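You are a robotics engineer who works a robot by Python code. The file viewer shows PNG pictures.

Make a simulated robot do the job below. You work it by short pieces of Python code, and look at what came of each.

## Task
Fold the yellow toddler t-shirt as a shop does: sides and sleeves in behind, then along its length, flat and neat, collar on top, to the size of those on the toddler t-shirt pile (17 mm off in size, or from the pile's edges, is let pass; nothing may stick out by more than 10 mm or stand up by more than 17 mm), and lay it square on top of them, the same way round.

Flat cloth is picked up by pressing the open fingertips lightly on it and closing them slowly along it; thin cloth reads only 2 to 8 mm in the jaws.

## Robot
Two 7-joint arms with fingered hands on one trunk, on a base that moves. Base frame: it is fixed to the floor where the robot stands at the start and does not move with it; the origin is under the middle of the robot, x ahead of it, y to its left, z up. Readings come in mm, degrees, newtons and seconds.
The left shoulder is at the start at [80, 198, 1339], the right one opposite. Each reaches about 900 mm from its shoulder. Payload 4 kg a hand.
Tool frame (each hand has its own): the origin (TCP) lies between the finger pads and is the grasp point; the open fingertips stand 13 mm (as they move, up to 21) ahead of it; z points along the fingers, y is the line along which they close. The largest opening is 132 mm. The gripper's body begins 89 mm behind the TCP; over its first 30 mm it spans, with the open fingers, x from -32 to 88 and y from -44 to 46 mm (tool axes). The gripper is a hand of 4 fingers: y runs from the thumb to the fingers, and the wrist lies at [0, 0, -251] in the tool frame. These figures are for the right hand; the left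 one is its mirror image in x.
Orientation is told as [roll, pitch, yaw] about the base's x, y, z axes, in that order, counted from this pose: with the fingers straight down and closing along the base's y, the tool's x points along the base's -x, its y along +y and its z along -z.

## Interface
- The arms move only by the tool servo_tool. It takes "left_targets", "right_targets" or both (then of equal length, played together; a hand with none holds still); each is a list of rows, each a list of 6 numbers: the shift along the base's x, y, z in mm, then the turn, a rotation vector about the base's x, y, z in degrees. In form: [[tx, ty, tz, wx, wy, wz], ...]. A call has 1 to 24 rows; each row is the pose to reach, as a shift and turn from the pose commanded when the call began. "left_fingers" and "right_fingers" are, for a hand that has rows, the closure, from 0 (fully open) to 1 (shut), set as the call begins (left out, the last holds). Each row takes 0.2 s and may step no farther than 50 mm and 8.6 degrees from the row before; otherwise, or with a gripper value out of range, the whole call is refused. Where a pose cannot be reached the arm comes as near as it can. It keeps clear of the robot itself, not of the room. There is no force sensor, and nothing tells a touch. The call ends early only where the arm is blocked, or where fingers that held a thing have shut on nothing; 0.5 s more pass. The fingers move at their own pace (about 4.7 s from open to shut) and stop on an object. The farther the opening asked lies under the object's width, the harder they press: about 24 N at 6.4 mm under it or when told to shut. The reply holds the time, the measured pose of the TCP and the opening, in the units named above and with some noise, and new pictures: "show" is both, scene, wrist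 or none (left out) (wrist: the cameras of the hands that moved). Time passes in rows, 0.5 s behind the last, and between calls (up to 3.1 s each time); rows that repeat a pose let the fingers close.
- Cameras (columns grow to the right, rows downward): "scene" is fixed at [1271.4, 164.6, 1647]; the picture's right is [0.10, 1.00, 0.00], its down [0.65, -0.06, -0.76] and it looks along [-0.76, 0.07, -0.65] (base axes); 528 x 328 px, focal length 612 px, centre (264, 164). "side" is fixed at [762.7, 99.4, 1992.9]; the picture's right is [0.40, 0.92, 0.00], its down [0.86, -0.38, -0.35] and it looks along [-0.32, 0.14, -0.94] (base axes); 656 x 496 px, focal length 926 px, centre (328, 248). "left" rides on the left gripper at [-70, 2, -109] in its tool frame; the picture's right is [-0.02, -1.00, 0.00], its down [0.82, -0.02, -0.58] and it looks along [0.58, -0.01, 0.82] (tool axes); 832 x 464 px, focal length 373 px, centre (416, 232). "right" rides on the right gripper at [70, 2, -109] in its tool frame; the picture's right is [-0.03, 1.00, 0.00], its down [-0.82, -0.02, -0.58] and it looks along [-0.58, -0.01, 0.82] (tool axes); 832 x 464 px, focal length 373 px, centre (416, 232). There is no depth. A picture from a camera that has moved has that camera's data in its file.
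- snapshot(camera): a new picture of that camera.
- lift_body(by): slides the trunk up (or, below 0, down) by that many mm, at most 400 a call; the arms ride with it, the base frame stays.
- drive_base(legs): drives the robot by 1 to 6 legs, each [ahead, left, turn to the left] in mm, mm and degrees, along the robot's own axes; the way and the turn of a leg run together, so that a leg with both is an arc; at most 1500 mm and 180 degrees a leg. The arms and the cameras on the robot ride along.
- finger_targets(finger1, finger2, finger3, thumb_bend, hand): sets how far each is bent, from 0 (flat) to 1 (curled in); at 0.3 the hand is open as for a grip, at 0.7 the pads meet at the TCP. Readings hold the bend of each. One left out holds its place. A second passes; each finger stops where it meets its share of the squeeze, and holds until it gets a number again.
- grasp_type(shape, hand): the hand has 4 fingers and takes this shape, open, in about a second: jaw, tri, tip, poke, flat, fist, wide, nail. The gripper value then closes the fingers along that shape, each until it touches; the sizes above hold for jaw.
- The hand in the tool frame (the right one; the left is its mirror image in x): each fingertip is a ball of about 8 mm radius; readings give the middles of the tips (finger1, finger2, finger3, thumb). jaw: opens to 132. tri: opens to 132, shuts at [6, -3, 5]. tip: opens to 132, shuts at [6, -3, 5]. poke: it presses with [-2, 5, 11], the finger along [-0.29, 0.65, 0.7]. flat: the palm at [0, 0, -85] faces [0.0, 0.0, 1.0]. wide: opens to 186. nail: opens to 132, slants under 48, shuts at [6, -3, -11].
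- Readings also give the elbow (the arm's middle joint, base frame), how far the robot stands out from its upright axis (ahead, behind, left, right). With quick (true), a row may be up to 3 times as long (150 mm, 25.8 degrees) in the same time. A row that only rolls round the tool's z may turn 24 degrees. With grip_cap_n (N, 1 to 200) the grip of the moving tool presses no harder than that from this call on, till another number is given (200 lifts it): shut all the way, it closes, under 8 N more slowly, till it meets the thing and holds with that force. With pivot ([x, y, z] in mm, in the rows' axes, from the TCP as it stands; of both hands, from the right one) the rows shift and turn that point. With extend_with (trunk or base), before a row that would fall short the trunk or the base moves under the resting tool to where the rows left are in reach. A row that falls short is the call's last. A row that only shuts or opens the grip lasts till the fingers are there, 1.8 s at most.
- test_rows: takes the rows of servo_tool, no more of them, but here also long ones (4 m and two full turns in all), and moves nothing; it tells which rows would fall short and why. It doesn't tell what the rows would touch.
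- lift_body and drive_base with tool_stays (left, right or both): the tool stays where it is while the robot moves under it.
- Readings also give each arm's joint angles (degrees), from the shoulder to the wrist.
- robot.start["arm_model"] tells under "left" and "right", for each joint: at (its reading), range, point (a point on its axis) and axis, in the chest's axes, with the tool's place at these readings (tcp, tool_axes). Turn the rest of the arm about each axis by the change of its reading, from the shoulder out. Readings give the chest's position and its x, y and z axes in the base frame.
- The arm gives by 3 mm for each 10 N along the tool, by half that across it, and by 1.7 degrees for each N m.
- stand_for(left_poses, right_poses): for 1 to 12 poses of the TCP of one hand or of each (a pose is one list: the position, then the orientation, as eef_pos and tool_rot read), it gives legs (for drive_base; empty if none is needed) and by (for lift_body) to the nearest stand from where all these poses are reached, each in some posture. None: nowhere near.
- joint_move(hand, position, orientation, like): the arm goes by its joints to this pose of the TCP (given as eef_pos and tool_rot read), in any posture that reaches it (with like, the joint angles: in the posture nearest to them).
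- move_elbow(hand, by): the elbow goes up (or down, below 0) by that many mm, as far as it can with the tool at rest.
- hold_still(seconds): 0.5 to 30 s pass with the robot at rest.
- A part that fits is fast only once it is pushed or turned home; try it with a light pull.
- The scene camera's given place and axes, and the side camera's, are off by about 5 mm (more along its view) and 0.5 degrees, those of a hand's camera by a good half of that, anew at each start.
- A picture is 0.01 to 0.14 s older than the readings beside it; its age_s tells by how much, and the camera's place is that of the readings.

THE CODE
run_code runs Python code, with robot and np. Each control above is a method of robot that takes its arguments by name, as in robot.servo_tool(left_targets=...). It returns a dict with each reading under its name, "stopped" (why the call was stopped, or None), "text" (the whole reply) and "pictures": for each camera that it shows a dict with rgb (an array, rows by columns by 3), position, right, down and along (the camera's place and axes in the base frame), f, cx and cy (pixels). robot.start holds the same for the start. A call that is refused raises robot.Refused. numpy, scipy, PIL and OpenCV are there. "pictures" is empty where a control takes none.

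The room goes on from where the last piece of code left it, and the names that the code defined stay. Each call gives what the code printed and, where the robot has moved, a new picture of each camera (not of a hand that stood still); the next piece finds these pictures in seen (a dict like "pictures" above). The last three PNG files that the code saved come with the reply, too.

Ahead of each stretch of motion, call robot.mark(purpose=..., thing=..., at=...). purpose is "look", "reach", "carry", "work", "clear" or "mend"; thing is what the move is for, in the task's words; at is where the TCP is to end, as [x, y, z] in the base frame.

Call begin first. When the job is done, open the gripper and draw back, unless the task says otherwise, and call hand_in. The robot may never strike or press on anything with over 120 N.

Request:
begin()

```text
The code runs in /workdir/runs/start0.
clock: 0.0
left_eef_pos: [396.0, 477.6, 998.1]
left_tool_rot: [-0.1, 0.1, 0.1]
left_opening: 131.9
left_shape: jaw
left_bend: [0.3, 0.3, 0.3, 0.3]
left_fingertips: [[-18.1, 73.7, 4.6], [17.9, 74.6, 5.4], [18.1, -74.3, 5.4], [-18.2, -73.2, 5.7]]
left_joint angles: [41.6, -16.0, 90.4, 38.2, 59.9, -147.7, 108.4]
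left_elbow: [174.0, 281.0, 1167.0]
right_eef_pos: [318.0, 6.4, 998.6]
right_tool_rot: [-0.1, 0.1, 0.0]
right_opening: 131.9
right_shape: jaw
right_bend: [0.3, 0.3, 0.3, 0.3]
right_fingertips: [[18.1, 74.1, 4.9], [-18.5, 74.7, 3.9], [-18.3, -74.0, 4.8], [18.1, -73.5, 4.7]]
right_joint angles: [-40.6, -47.2, 95.1, 70.2, 105.8, 163.9, 56.4]
right_elbow: [99.0, -181.0, 1139.0]
trunk travel left (down, up): [-748.0, 92.0]
robot x, y, heading: [-0.0, 4.8, -0.2]
stands out: [490.0, 280.0, 560.0, 360.0]
chest position: [1.7, 1.3, 1338.7]
chest axes: [[1.0, 0.0, -0.0012], [0.0, 1.0, -0.001], [0.0012, 0.001, 1.0]]
at 0 s; pictures: scene, right, left, side
```

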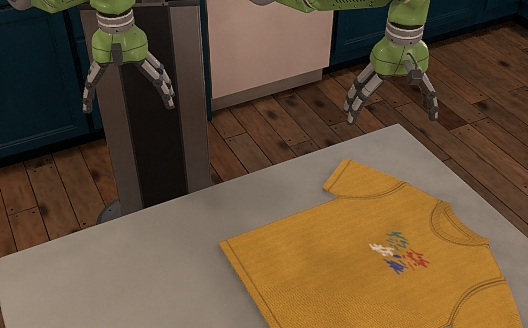

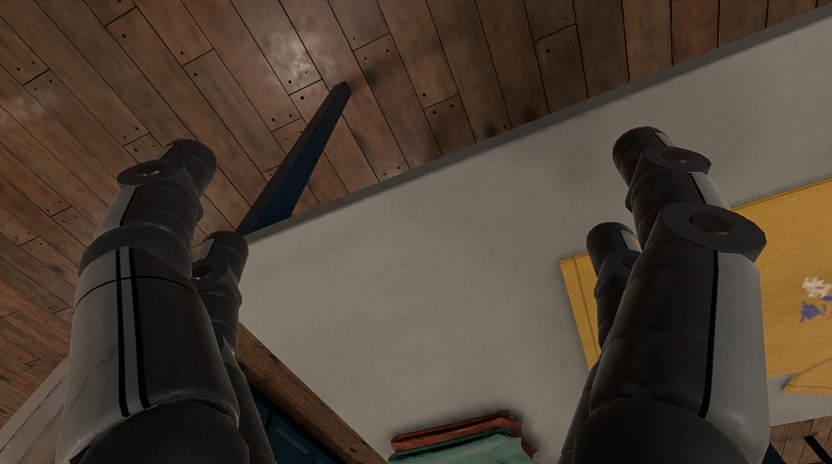

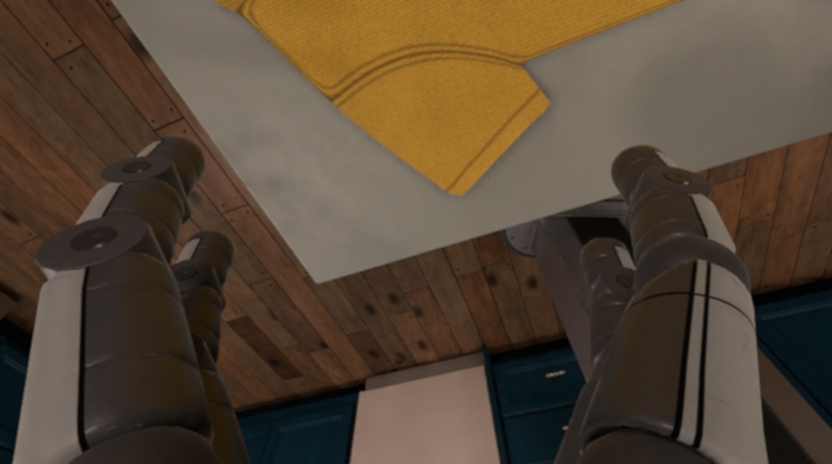

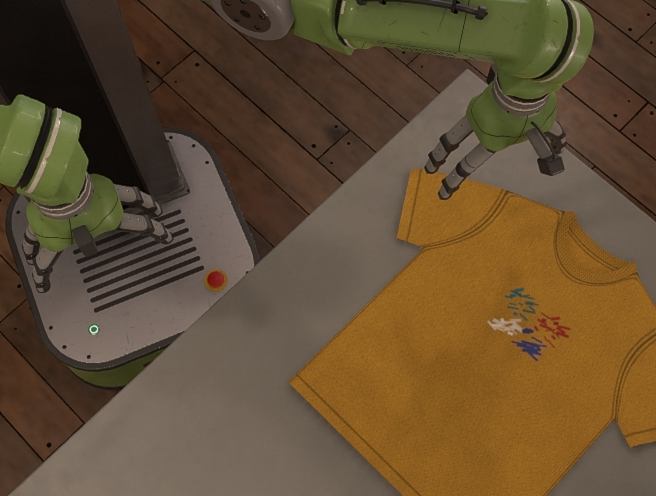

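```python
import numpy as np, cv2
from PIL import Image
print(robot.start.keys())
P=robot.start['pictures']
for k,v in P.items():
    print(k,{a:(b if a!='rgb' else b.shape) for a,b in v.items()})
print(robot.start['arm_model'])
print(robot.start['text'])
def save(a,name,s=2,box=None):
    im=Image.fromarray(a)
    if box: im=im.crop(box)
    im=im.resize((int(im.width*s),int(im.height*s)),Image.LANCZOS); im.save(name)
save(P['side']['rgb'],'a.png',2)
save(P['scene']['rgb'],'b.png',3)
save(P['right']['rgb'],'c.png',2)
```

```text
dict_keys(['stopped', 'text', 'clock', 'left_eef_pos', 'left_tool_rot', 'left_opening', 'left_shape', 'left_bend', 'left_fingertips', 'left_joint angles', 'left_elbow', 'right_eef_pos', 'right_tool_rot', 'right_opening', 'right_shape', 'right_bend', 'right_fingertips', 'right_joint angles', 'right_elbow', 'trunk travel left (down, up)', 'robot x, y, heading', 'stands out', 'chest position', 'chest axes', 'pictures', 'arm_model'])
scene {'position': array([1271.4,  164.6, 1647. ]), 'right': array([0.0958, 0.9954, 0.    ]), 'down': array([ 0.646 , -0.0622, -0.7608]), 'along': array([-0.7573,  0.0729, -0.649 ]), 'f': 612.1, 'cx': 264.0, 'cy': 164.0, 'age_s': 0.12, 'rgb': (328, 528, 3)}
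right {'position': array([ 247.9,    8.5, 1107.6]), 'right': array([ 0.024 ,  0.9997, -0.002 ]), 'down': array([ 0.8158, -0.0184,  0.578 ]), 'along': array([ 0.5778, -0.0154, -0.816 ]), 'f': 372.6, 'cx': 416.0, 'cy': 232.0, 'age_s': 0.05, 'rgb': (464, 832, 3)}
left {'position': array([ 464.8,  480.1, 1106.2]), 'right': array([ 0.0277, -0.9997,  0.0021]), 'down': array([-0.8163, -0.0214,  0.5772]), 'along': array([-0.577 , -0.0177, -0.8166]), 'f': 372.6, 'cx': 416.0, 'cy': 232.0, 'age_s': 0.056, 'rgb': (464, 832, 3)}
side {'position': array([ 762.7,   99.4, 1992.9]), 'right': array([0.4002, 0.9164, 0.    ]), 'down': array([ 0.8599, -0.3755, -0.3459]), 'along': array([-0.317 ,  0.1384, -0.9383]), 'f': 925.5, 'cx': 328.0, 'cy': 248.0, 'age_s': 0.114, 'rgb': (496, 656, 3)}
{'left': {'at': [41.58, -16.04, 90.39, 38.18, 59.92, -147.65, 108.38], 'range': [[-107.0, 107.0], [-66.0, 124.0], [-26.0, 95.0], [2.0, 147.0], [-164.0, 164.0], [-164.0, 164.0], [-172.0, 172.0]], 'point': [[78.2, 196.1, 100.5], [78.4, 196.2, 0.4], [43.8, 165.6, -161.0], [172.1, 279.4, -171.4], [249.9, 348.4, -167.1], [393.1, 475.5, -87.2], [393.2, 475.5, -157.2]], 'axis': [[-0.0012, -0.001, 1.0], [0.6637, -0.748, 0.0001], [0.6637, -0.748, 0.0001], [0.6637, -0.748, 0.0001], [-0.6904, -0.6126, -0.3847], [-0.2729, -0.8224, 0.4992], [-0.0015, -0.0007, 1.0]], 'slides': [False, False, False, False, False, False, False], 'tcp': [393.5, 475.6, -338.6], 'tool_axes': [[-1.0, -0.0011, -0.0015], [-0.0011, 1.0, 0.0007], [0.0015, 0.0007, -1.0]]}, 'right': {'at': [-40.61, -47.2, 95.08, 70.16, 105.79, 163.88, 56.4], 'range': [[-107.0, 107.0], [-66.0, 124.0], [-26.0, 95.0], [2.0, 147.0], [-164.0, 164.0], [-164.0, 164.0], [-172.0, 172.0]], 'point': [[78.2, -199.0, 100.1], [78.4, -198.9, 0.0], [-15.1, -278.9, -114.3], [98.0,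 -182.0, -199.9], [176.2, -115.0, -185.6], [315.1, 4.1, -87.8], [315.2, 4.2, -157.8]], 'axis': [[0.0012, 0.001, -1.0], [0.6509, -0.7592, 0.0], [0.6509, -0.7592, 0.0], [0.6509, -0.7592, 0.0], [0.6694, 0.5739, 0.4717], [0.4798, 0.7217, -0.4988], [0.0015, 0.0008, -1.0]], 'slides': [False, False, False, False, False, False, False], 'tcp': [315.5, 4.3, -339.1], 'tool_axes': [[-1.0, -0.0002, -0.0015], [-0.0002, 1.0, 0.0008], [0.0015, 0.0008, -1.0]]}}
clock: 0.0
left_eef_pos: [396.0, 477.6, 998.1]
left_tool_rot: [-0.1, 0.1, 0.1]
left_opening: 131.9
left_shape: jaw
left_bend: [0.3, 0.3, 0.3, 0.3]
left_fingertips: [[-18.1, 73.7, 4.6], [17.9, 74.6, 5.4], [18.1, -74.3, 5.4], [-18.2, -73.2, 5.7]]
left_joint angles: [41.6, -16.0, 90.4, 38.2, 59.9, -147.7, 108.4]
left_elbow: [174.0, 281.0, 1167.0]
right_eef_pos: [318.0, 6.4, 998.6]
right_tool_rot: [-0.1, 0.1, 0.0]
right_opening: 131.9
right_shape: jaw
right_bend: [0.3, 0.3, 0.3, 0.3]
right_fingertips: [[18.1, 74.1, 4.9], [-18.5, 74.7, 3.9], [-18.3, -74.0, 4.8], [18.1, -73.5, 4.7]]
right_joint angles: [-40.6, -47.2, 95.1, 70.2, 105.8, 163.9, 56.4]
right_elbow: [99.0, -181.0, 1139.0]
trunk travel left (down, up): [-748.0, 92.0]
robot x, y, heading: [-0.0, 4.8, -0.2]
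stands out: [490.0, 280.0, 560.0, 360.0]
chest position: [1.7, 1.3, 1338.7]
chest axes: [[1.0, 0.0, -0.0012], [0.0, 1.0, -0.001], [0.0012, 0.001, 1.0]]
at 0 s; pictures: a.png, b.png, c.png
```

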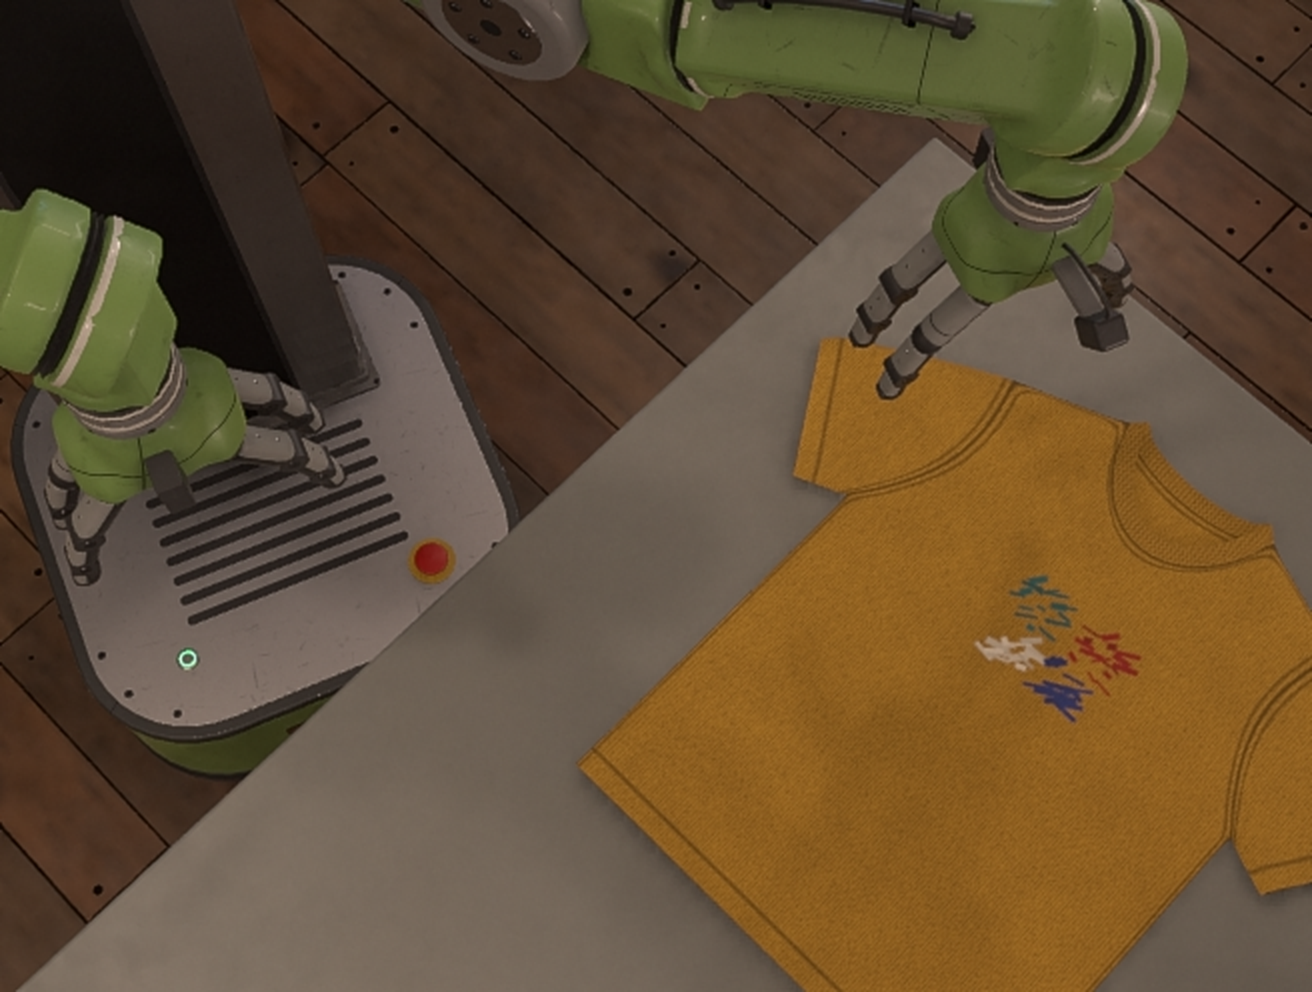

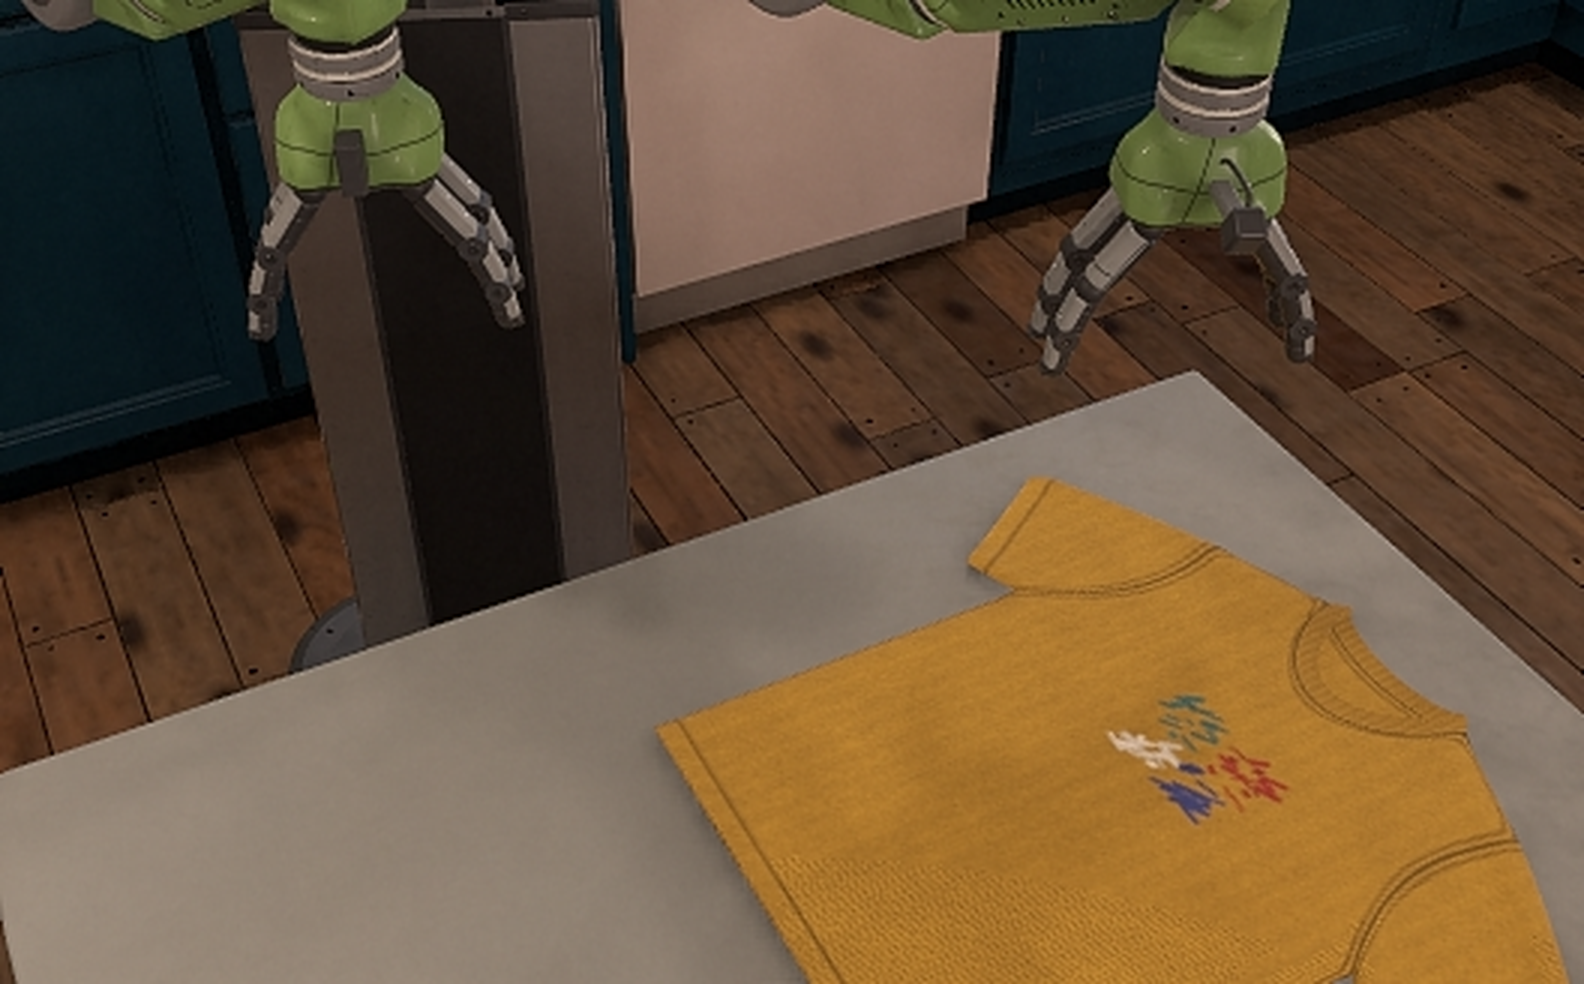

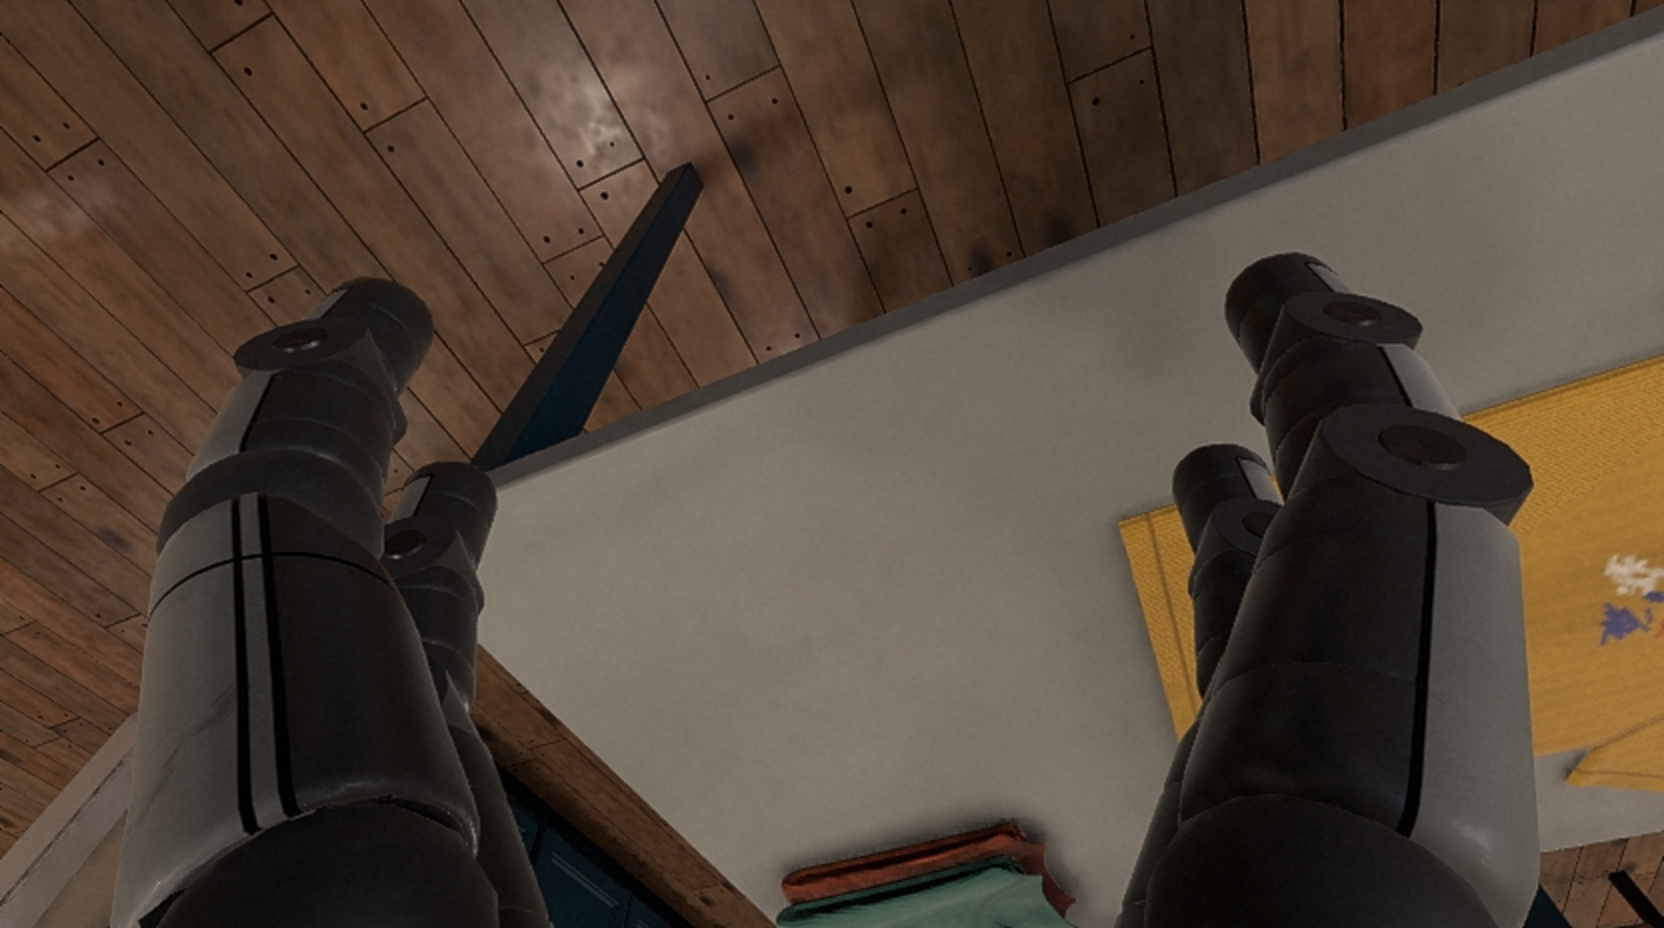

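```python
def ray(c,u,v):
    d=np.array(c['along'])+np.array(c['right'])*(u-c['cx'])/c['f']+np.array(c['down'])*(v-c['cy'])/c['f']
    return np.array(c['position'],float),d/np.linalg.norm(d)
def tri(obs):
    A=np.zeros((3,3));b=np.zeros(3);R=[]
    for c,u,v in obs:
        o,d=ray(c,u,v);M=np.eye(3)-np.outer(d,d);A+=M;b+=M@o;R.append((o,M))
    p=np.linalg.solve(A,b)
    return p.round(1),[round(float(np.linalg.norm(M@(p-o))),1) for o,M in R]
def onz(c,u,v,z):
    o,d=ray(c,u,v);return o+d*(z-o[2])/d[2]
def proj(c,p):
    q=np.asarray(p,float)-c['position']
    w=q@c['along']
    return np.stack([c['cx']+c['f']*(q@c['right'])/w, c['cy']+c['f']*(q@c['down'])/w],-1)
S,C,L,R=P['side'],P['scene'],P['left'],P['right']
print('hem',tri([(S,290,383),(C,219,243),(R,559.5,260.5)]))
print('tablecorner',tri([(S,467,69),(C,398.5,124),(L,317,283)]))
print('sleeve top',tri([(S,410.5,169.5),(C,344,159.5),(L,464,195)]))
print('sleeve bot',tri([(S,397,238),(C,323,187.5),(L,550,102)]))
print('armpit',tri([(S,423,247),(C,338,197),(L,524,64)]))
print('shoulder',tri([(S,506,190.5),(C,405,182),(L,333,103)]))
```

```text
hem (array([507.4, 154.9, 802.8]), [4.9, 4.0, 2.5])
tablecorner (array([189.1, 574.9, 813.2]), [3.3, 1.0, 2.3])
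sleeve top (array([299.4, 429.2, 810.7]), [3.0, 1.5, 2.4])
sleeve bot (array([383.6, 369.4, 810. ]), [4.7, 3.3, 3.1])
armpit (array([410. , 395.5, 807.9]), [3.2, 2.2, 2.2])
shoulder (array([380.3, 538.8, 810.4]), [4.7, 1.0, 4.0])
at 0 s; pictures: none, as the robot has not moved
```

```python
def ortho(c,z,x0,x1,y0,y1,res=1.0,rot=0,org=(0,0),grid=50,lab=True,gain=1.0):
    # picture: up = +u (ahead), left = +v ; frame rotated by rot about org
    us=np.arange(x1,x0,-res);vs=np.arange(y1,y0,-res)
    U,V=np.meshgrid(us,vs,indexing='ij')
    a=np.radians(rot)
    X=org[0]+U*np.cos(a)-V*np.sin(a);Y=org[1]+U*np.sin(a)+V*np.cos(a)
    p=np.stack([X,Y,np.full_like(X,z)],-1)
    uv=proj(c,p).astype(np.float32)
    w=(p-c['position'])@c['along']
    uv[w<1]=-100
    im=cv2.remap(c['rgb'],uv[...,0]-0.5,uv[...,1]-0.5,cv2.INTER_CUBIC)
    im=np.clip(im.astype(float)*gain,0,255).astype(np.uint8)
    if grid:
        ov=im.copy()
        for g in np.arange(np.ceil(x0/grid)*grid,x1,grid):
            r=int(round((x1-g)/res));cv2.line(ov,(0,r),(im.shape[1],r),(255,255,255),1)
        for g in np.arange(np.ceil(y0/grid)*grid,y1,grid):
            r=int(round((y1-g)/res));cv2.line(ov,(r,0),(r,im.shape[0]),(255,255,255),1)
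        im=cv2.addWeighted(im,0.75,ov,0.25,0)
        for g in np.arange(np.ceil(x0/grid)*grid,x1,grid):
            r=int(round((x1-g)/res));cv2.putText(im,str(int(g)),(2,r-2),0,0.4,(0,255,255),1)
        for g in np.arange(np.ceil(y0/grid)*grid,y1,grid):
            r=int(round((y1-g)/res));cv2.putText(im,str(int(g)),(r+2,12),0,0.4,(0,255,255),1)
    return im
def sv(a,n): Image.fromarray(a).save(n)
sv(ortho(S,808,100,1200,-400,900),'a.png');sv(ortho(C,808,100,1200,-400,900),'b.png');sv(ortho(R,808,100,1200,-400,900),'c.png')
```

```text
at 0 s; pictures: a.png, b.png, c.png
```

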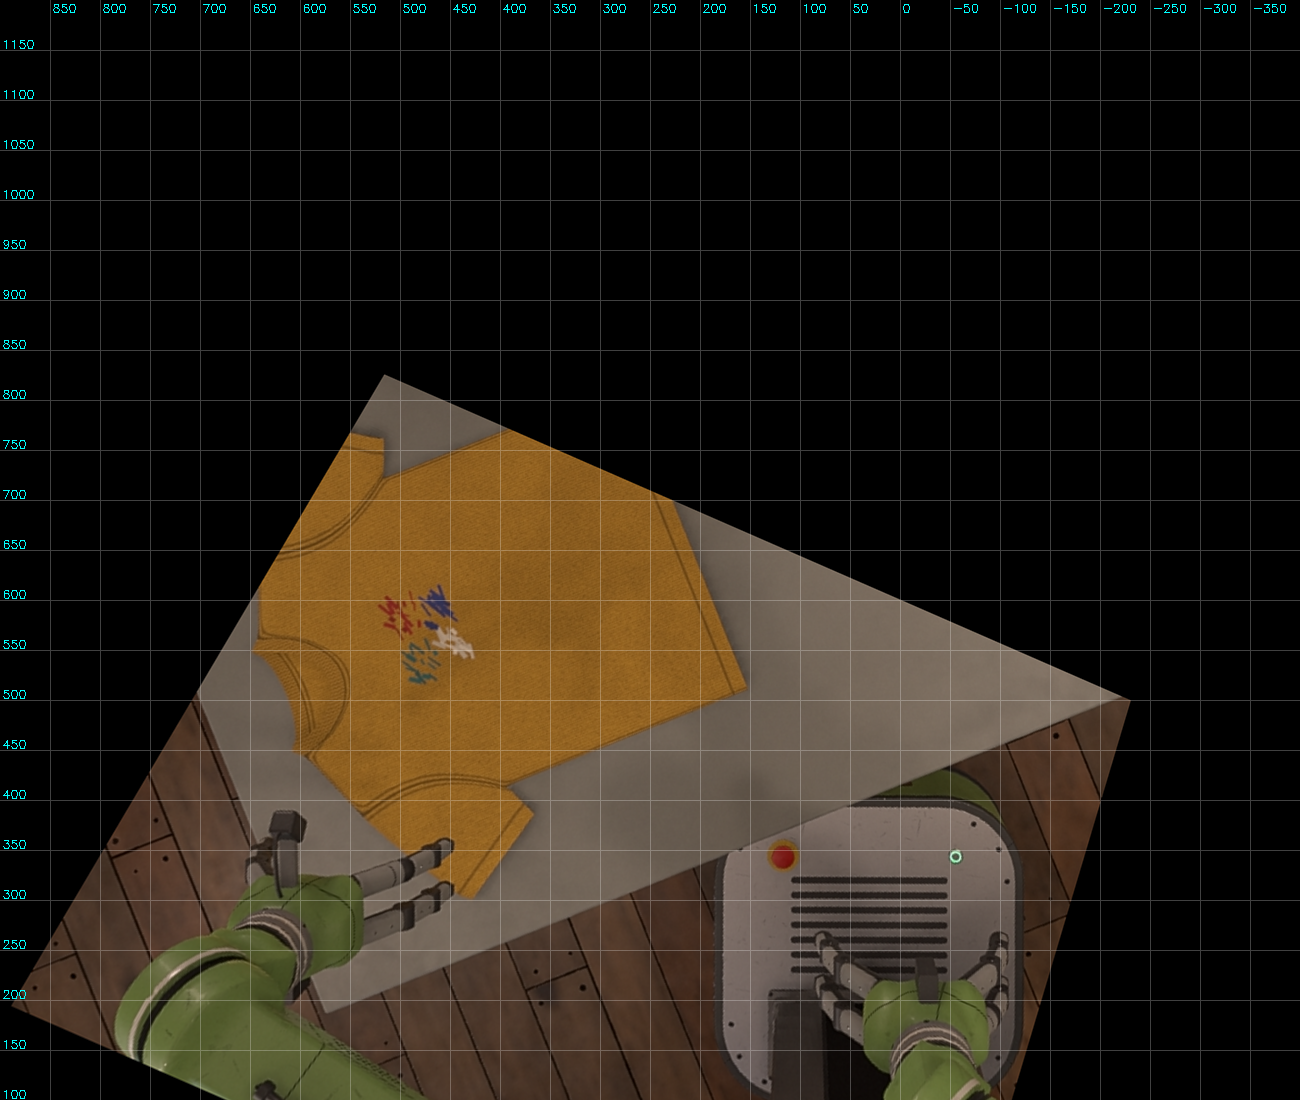

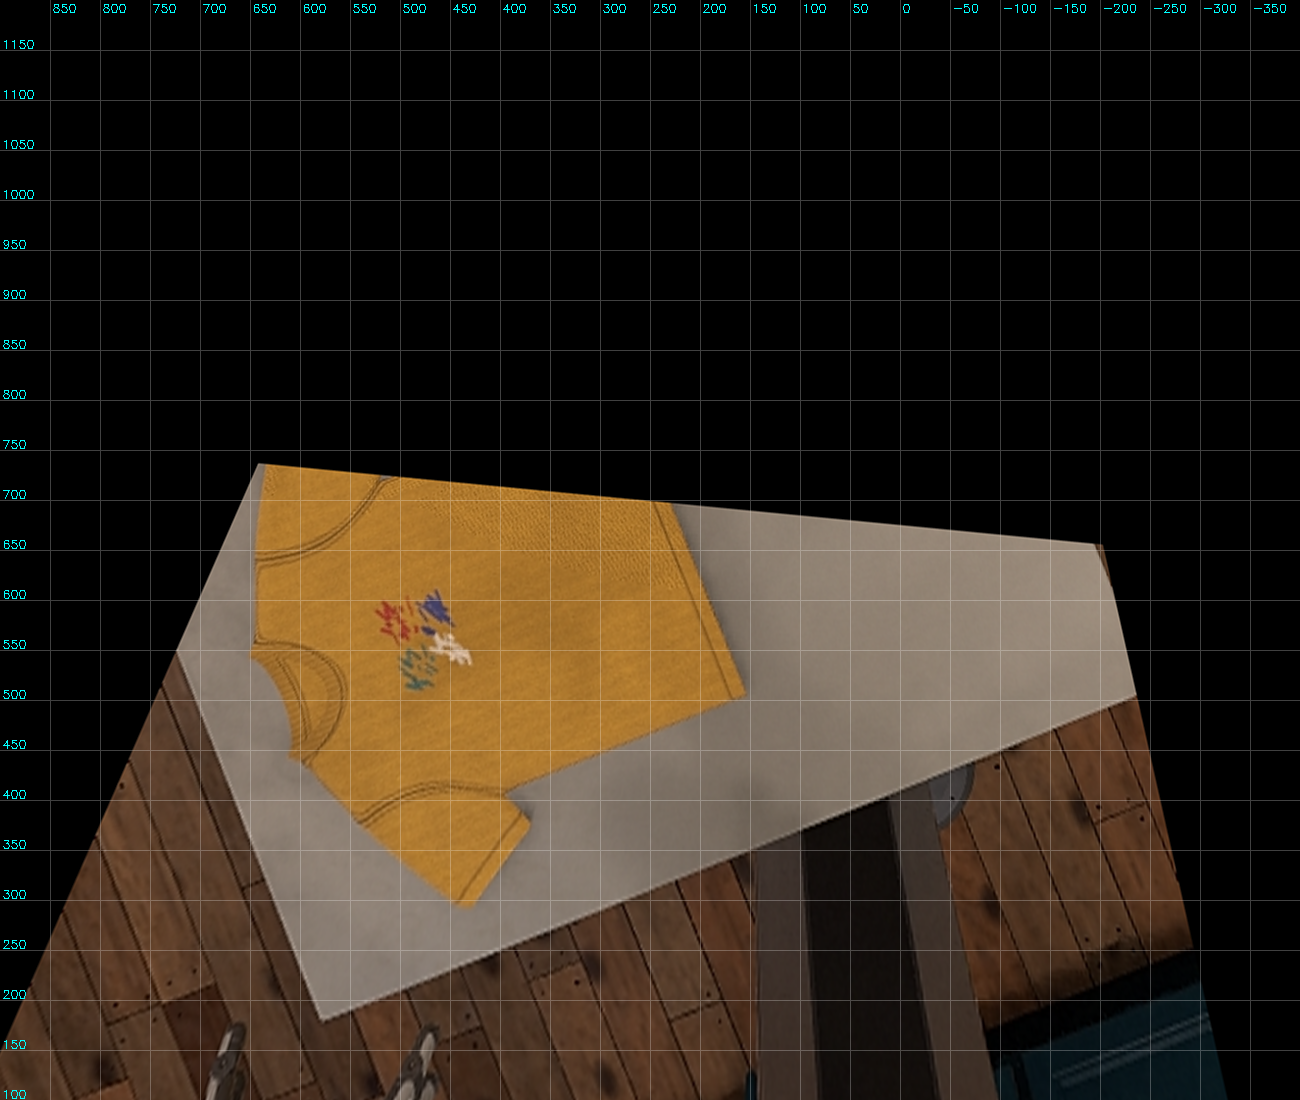

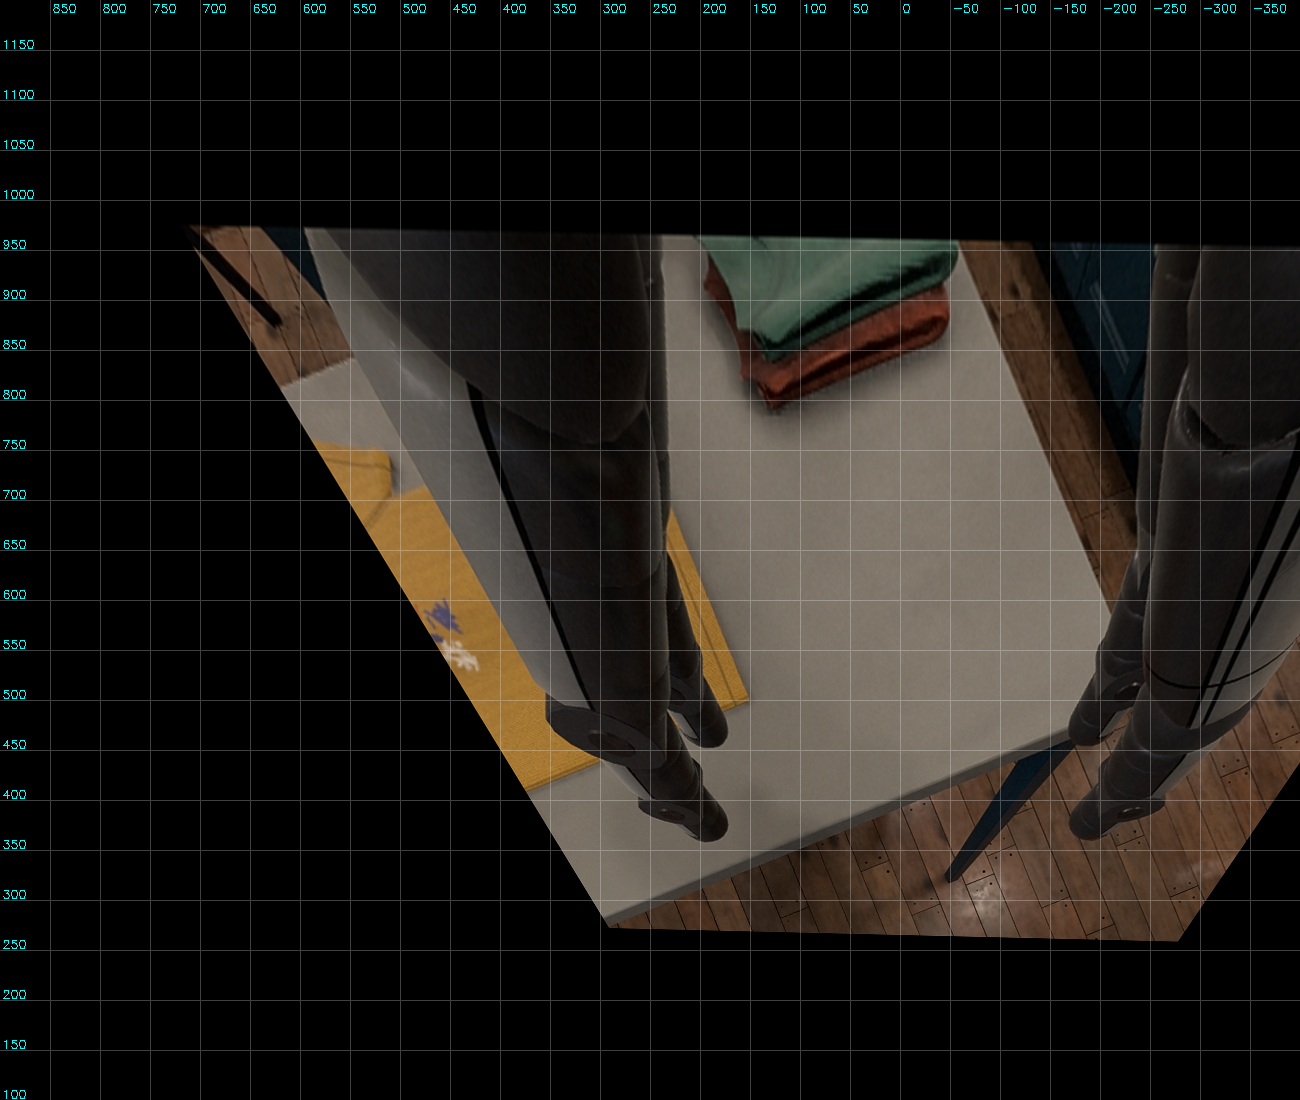

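```python
from scipy.spatial.transform import Rotation as Rot
from scipy.optimize import least_squares
TH=21.6
def Rz(a): return Rot.from_euler('z',a,degrees=True).as_matrix()
def Ry(a): return Rot.from_euler('y',a,degrees=True).as_matrix()
def Rx(a): return Rot.from_euler('x',a,degrees=True).as_matrix()
def T2B(p): return Rz(TH)@np.asarray(p,float)
def B2T(p): return Rz(-TH)@np.asarray(p,float)
R0=np.diag([-1.,1,-1])
AM=robot.start['arm_model']
def fk(side,q,pts=False):
    m=AM[side];Rm=np.eye(3);t=np.zeros(3);Ps=[]
    for i in range(7):
        a=np.array(m['axis'][i]);a/=np.linalg.norm(a);p=np.array(m['point'][i])
        Ps.append(Rm@p+t)
        r=Rot.from_rotvec(a*np.radians(q[i]-m['at'][i])).as_matrix()
        t=t+Rm@(p-r@p);Rm=Rm@r
    p=Rm@np.array(m['tcp'])+t;A=Rm@np.array(m['tool_axes']).T
    return (p,A,Ps) if pts else (p,A)
def ik(side,p,A,q0,w=0.02):
    m=AM[side];lo=np.array(m['range'])[:,0]+2.;hi=np.array(m['range'])[:,1]-2.
    q0=np.clip(q0,lo+.01,hi-.01)
    def f(q):
        pp,AA=fk(side,q)
        return np.r_[pp-p,Rot.from_matrix(AA@A.T).as_rotvec()*300,w*(q-q0)]
    s=least_squares(f,q0,bounds=(lo,hi),max_nfev=60)
    return s.x,np.linalg.norm(s.fun[:3]),np.degrees(np.linalg.norm(s.fun[3:6])/300)
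a=ortho(S,808,350,1050,-480,520,res=0.8,rot=TH,gain=1.3);b=ortho(C,808,350,1050,-480,520,res=0.8,rot=TH);c=ortho(R,808,350,1050,-480,520,res=0.8,rot=TH,gain=1.3);d=ortho(L,808,350,1050,-480,520,res=0.8,rot=TH)
sv(a,'a.png');sv(b,'b.png');c[:,:400]=d[:,:400];sv(c,'c.png')
print('leg',B2T(onz(R,345,85,0)))
```

```text
leg [ 404.05864129 -377.56493079    0.        ]
at 0 s; pictures: a.png, b.png, c.png
```

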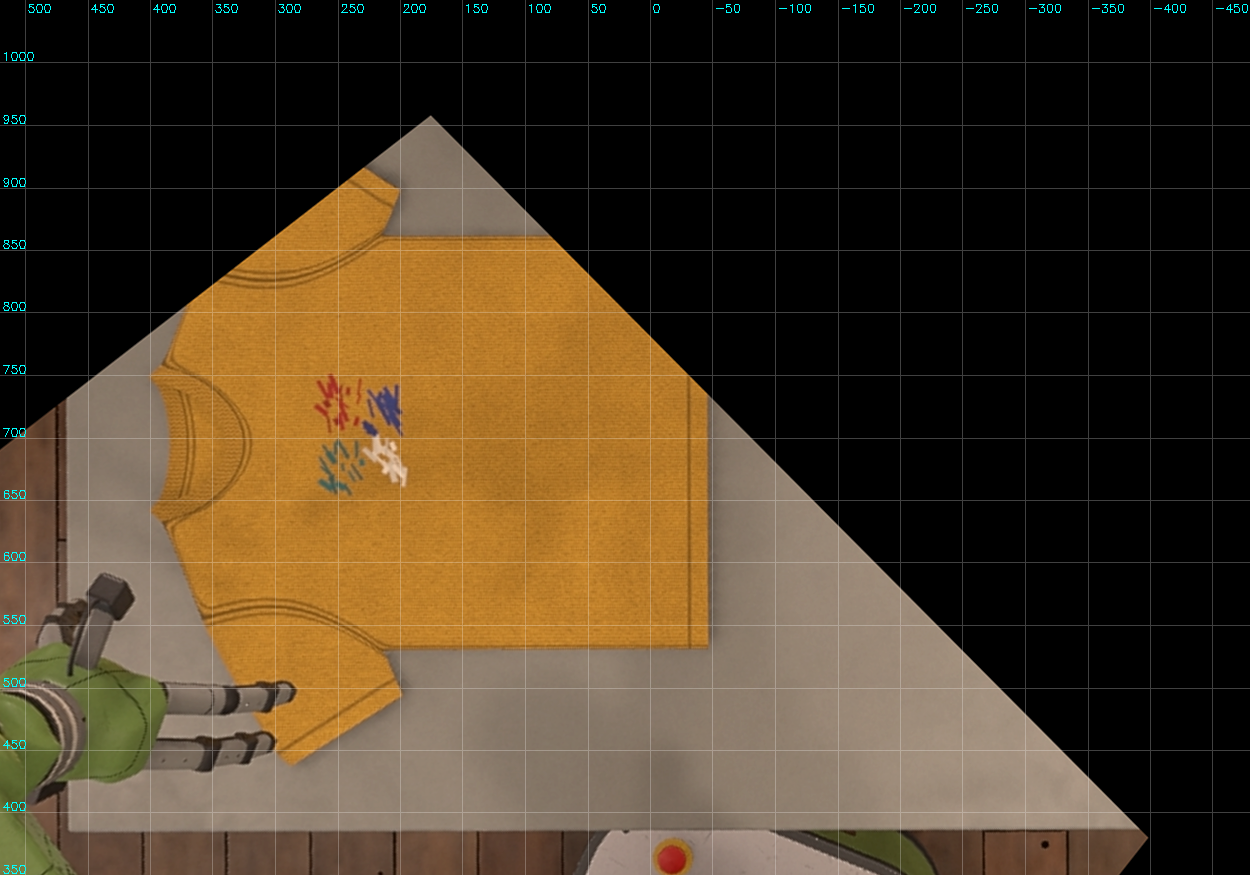

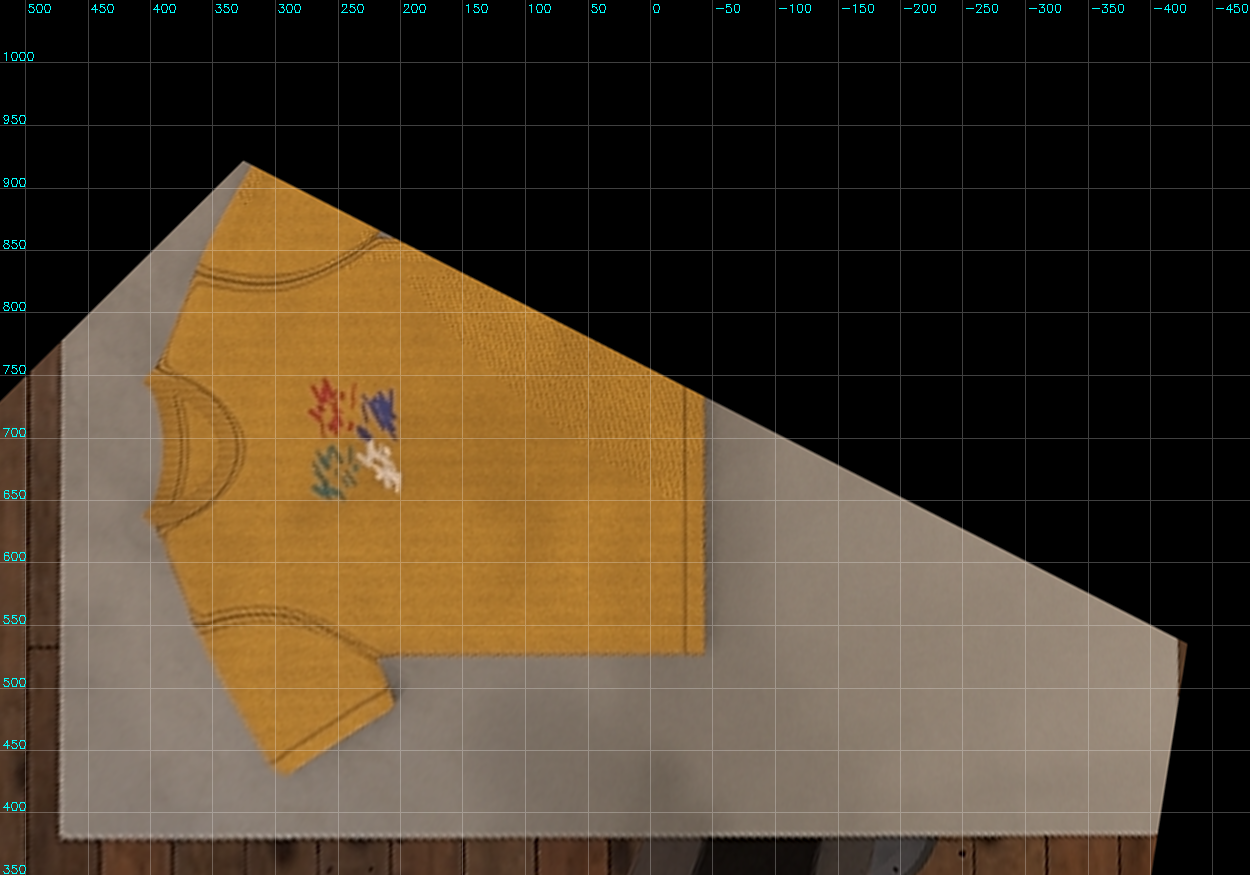

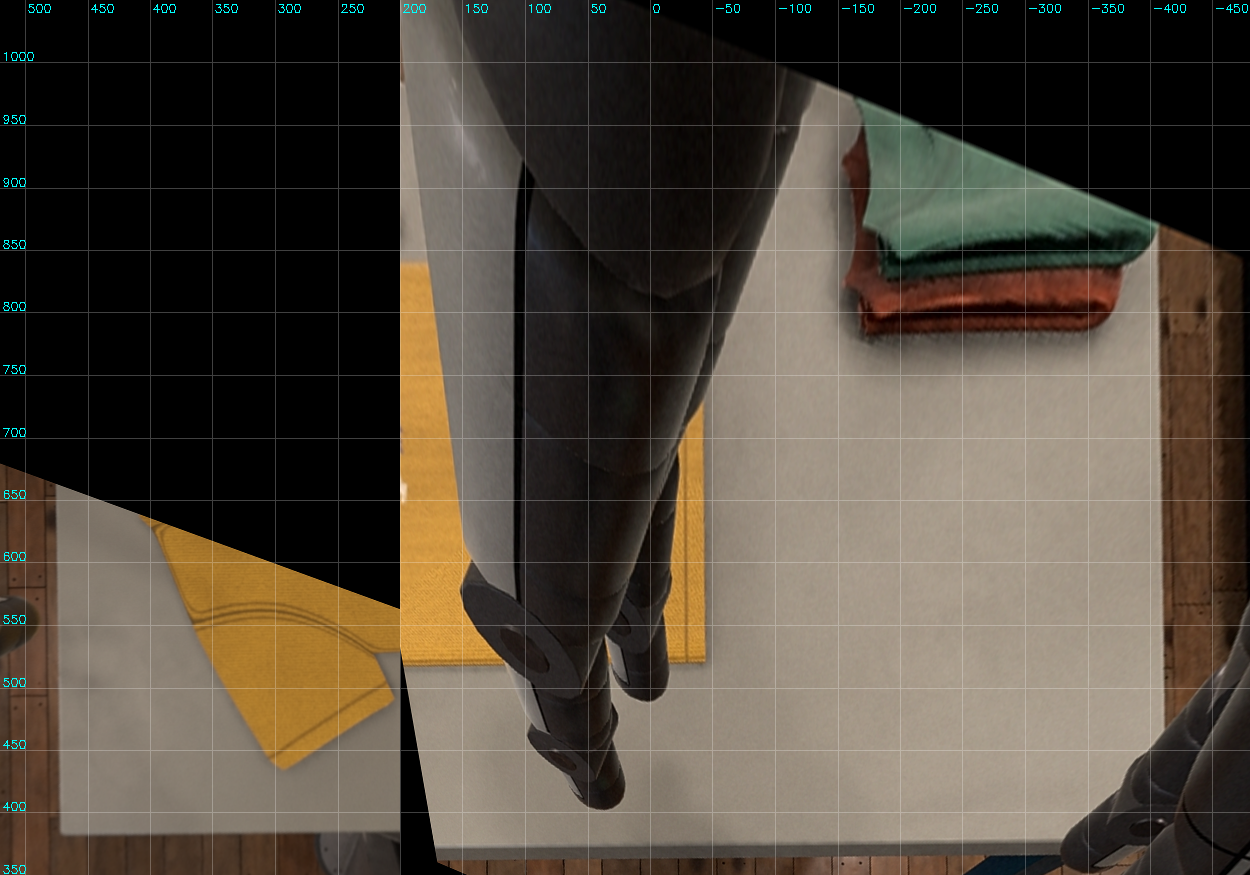

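```python
import time
def fkf(side,q):
    m=AM[side];Rm=np.eye(3);t=np.zeros(3)
    for i in range(7):
        K=KK[side][i];an=np.radians(q[i]-m['at'][i]);r=np.eye(3)+np.sin(an)*K+(1-np.cos(an))*K@K
        p=PP[side][i];t=t+Rm@(p-r@p);Rm=Rm@r
    return Rm@np.array(m['tcp'])+t,Rm@np.array(m['tool_axes']).T
def skew(a): a=np.array(a)/np.linalg.norm(a);return np.array([[0,-a[2],a[1]],[a[2],0,-a[0]],[-a[1],a[0],0]])
KK={s:[skew(a) for a in AM[s]['axis']] for s in AM};PP={s:[np.array(p) for p in AM[s]['point']] for s in AM}
def ik(side,p,A,q0,w=0.02):
    m=AM[side];lo=np.array(m['range'])[:,0]+2.;hi=np.array(m['range'])[:,1]-2.
    q0=np.clip(q0,lo+.01,hi-.01)
    def f(q):
        pp,AA=fkf(side,q)
        return np.r_[pp-p,Rot.from_matrix(AA@A.T).as_rotvec()*300,w*(q-q0)]
    s=least_squares(f,q0,bounds=(lo,hi),max_nfev=30)
    return s.x,np.linalg.norm(s.fun[:3]),np.degrees(np.linalg.norm(s.fun[3:6])/300)
np.set_printoptions(suppress=True,precision=1,linewidth=160)
t0=time.time()
for side,sg in(('left',1),('right',-1)):
  for H in(1339,1240):
    print(side,H)
    q=np.array(AM[side]['at'])
    # move gradually
    p0=np.array(AM[side]['tcp'])
    for s in np.linspace(0,1,6):
        q,e,ea=ik(side,p0*(1-s)+s*np.array([400,190*sg,810-H]),Rz(-90*s)@R0,q)
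    q1=q.copy()
    for x in(400,450,500,550,600,650,700):
        q,e,ea=ik(side,np.array([x,190*sg,810-H]),Rz(-90)@R0,q);print(x,q.round(),round(e),round(ea))
    q=q1
    for x in(350,300,250,200):
        q,e,ea=ik(side,np.array([x,190*sg,810-H]),Rz(-90)@R0,q);print(x,q.round(),round(e),round(ea))
print(time.time()-t0)
```

```text
left 1339
400 [  -1.  -32.   57.   72.   41. -120.   42.] 0 0
450 [  -1.  -20.   54.   63.   41. -119.   42.] 0 0
500 [  -1.   -8.   48.   55.   39. -117.   40.] 0 0
550 [  -1.    6.   41.   45.   37. -113.   38.] 0 0
600 [  -1.   22.   30.   36.   34. -106.   34.] 0 0
650 [ -1.  46.   9.  23.  28. -94.  29.] 0 0
700 [ -1.  65. -12.  19.  23. -82.  24.] 22 3
350 [  -1.  -43.   57.   82.   40. -119.   42.] 0 0
300 [  -2.  -52.   56.   91.   39. -116.   41.] 0 0
250 [  -2.  -61.   53.  100.   37. -112.   39.] 0 0
200 [  -3.  -64.   41.  113.   35. -110.   38.] 0 0
left 1240
400 [  -1.  -37.   71.   76.   57. -143.   58.] 0 0
450 [  -1.  -24.   68.   67.   56. -142.   57.] 0 0
500 [  -1.  -11.   62.   58.   54. -140.   55.] 0 0
550 [  -1.    3.   53.   50.   51. -135.   51.] 0 0
600 [  -1.   18.   42.   42.   46. -129.   47.] 0 0
650 [  -1.   36.   28.   33.   40. -119.   41.] 0 0
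700 [ -1.  71.  -8.  19.  30. -98.  31.] 0 0
350 [  -1.  -48.   71.   87.   56. -143.   58.] 0 0
300 [  -2.  -58.   69.   99.   55. -141.   56.] 0 0
250 [  -2.  -64.   59.  114.   54. -140.   56.] 0 0
200 [  -3.  -64.   43.  130.   54. -140.   57.] 0 0
right 1339
400 [ -2. -21.  35.  88. 134. 129. 135.] 0 0
450 [ -1. -11.  33.  80. 134. 128. 136.] 0 0
500 [ -1.   0.  29.  71. 136. 125. 137.] 0 0
550 [ -1.  12.  24.  61. 139. 119. 140.] 0 0
600 [ -1.  27.  16.  49. 144. 111. 145.] 0 0
650 [ -1.  48.   2.  31. 151.  97. 151.] 0 0
700 [ -1.  65. -12.  19. 157.  82. 157.] 22 3
350 [ -2. -31.  36.  97. 134. 129. 136.] 0 0
300 [ -2. -39.  34. 106. 135. 126. 138.] 0 0
250 [ -3. -48.  32. 114. 138. 121. 141.] 0 0
200 [ -4. -55.  27. 121. 142. 115. 146.] 0 0
right 1240
400 [ -2. -27.  54.  90. 110. 159. 112.] 0 0
450 [ -1. -15.  49.  82. 112. 157. 114.] 0 0
500 [ -1.  -2.  42.  74. 116. 153. 117.] 0 0
550 [ -1.  11.  34.  67. 121. 146. 122.] 0 0
600 [ -1.  24.  25.  58. 128. 137. 129.] 0 0
650 [ -1.  40.  14.  46. 136. 125. 137.] 0 0
700 [ -1.  71. -10.  21. 150.  99. 151.] 0 0
350 [ -2. -37.  54. 100. 110. 159. 112.] 0 0
300 [ -2. -45.  51. 111. 111. 158. 114.] 0 0
250 [ -3. -52.  44. 123. 115. 154. 118.] 0 0
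200 [ -4. -57.  34. 135. 121. 147. 125.] 0 0
1.4006104469299316
at 0 s; pictures: none, as the robot has not moved
```

```python
tb=T2B([180,140,0]);d=Rz(-10.7)@(tb-np.array([0,4.8,0]))/0.994
print(tb,d)
robot.mark(purpose="reach",thing="yellow toddler t-shirt",at=[float(x) for x in T2B([498,145,998])])
r=robot.drive_base(legs=[[float(d[0]),float(d[1]),21.8]])
print(r['text'])
print(B2T(list(r['robot x, y, heading'][:2])+[0]),B2T(r['left_eef_pos']),B2T(r['right_eef_pos']))
V0=dict(P)
```

```text
[115.8 196.4   0. ] [150.3 167.8   0. ]
clock: 2.4
left_eef_pos: [310.1, 783.0, 997.3]
left_tool_rot: [-0.2, 0.2, 21.7]
left_opening: 131.9
left_shape: jaw
left_bend: [0.3, 0.3, 0.3, 0.3]
left_fingertips: [[-18.1, 73.7, 4.6], [17.9, 74.6, 5.4], [18.1, -74.3, 5.4], [-18.2, -73.2, 5.7]]
left_joint angles: [41.6, -16.0, 90.5, 38.0, 60.0, -147.8, 108.5]
left_elbow: [176.1, 517.0, 1167.0]
right_eef_pos: [411.1, 315.9, 998.3]
right_tool_rot: [-0.2, 0.2, 21.6]
right_opening: 131.9
right_shape: jaw
right_bend: [0.3, 0.3, 0.3, 0.3]
right_fingertips: [[18.1, 74.1, 4.9], [-18.5, 74.7, 3.9], [-18.3, -74.0, 4.8], [18.1, -73.5, 4.7]]
right_joint angles: [-40.6, -47.3, 95.2, 70.1, 105.7, 163.9, 56.4]
right_elbow: [275.9, 60.0, 1139.0]
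trunk travel left (down, up): [-748.0, 92.0]
robot x, y, heading: [112.2, 193.5, 21.5]
stands out: [490.0, 280.0, 560.0, 360.0]
chest position: [119.0, 195.5, 1338.7]
chest axes: [[0.9298, 0.3681, -0.0021], [-0.3681, 0.9298, -0.0021], [0.0012, 0.0027, 1.0]]
[175.6 138.6   0. ] [576.6 613.9 997.3] [498.5 142.4 998.3]
at 2 s; pictures: scene, right, left, side
```

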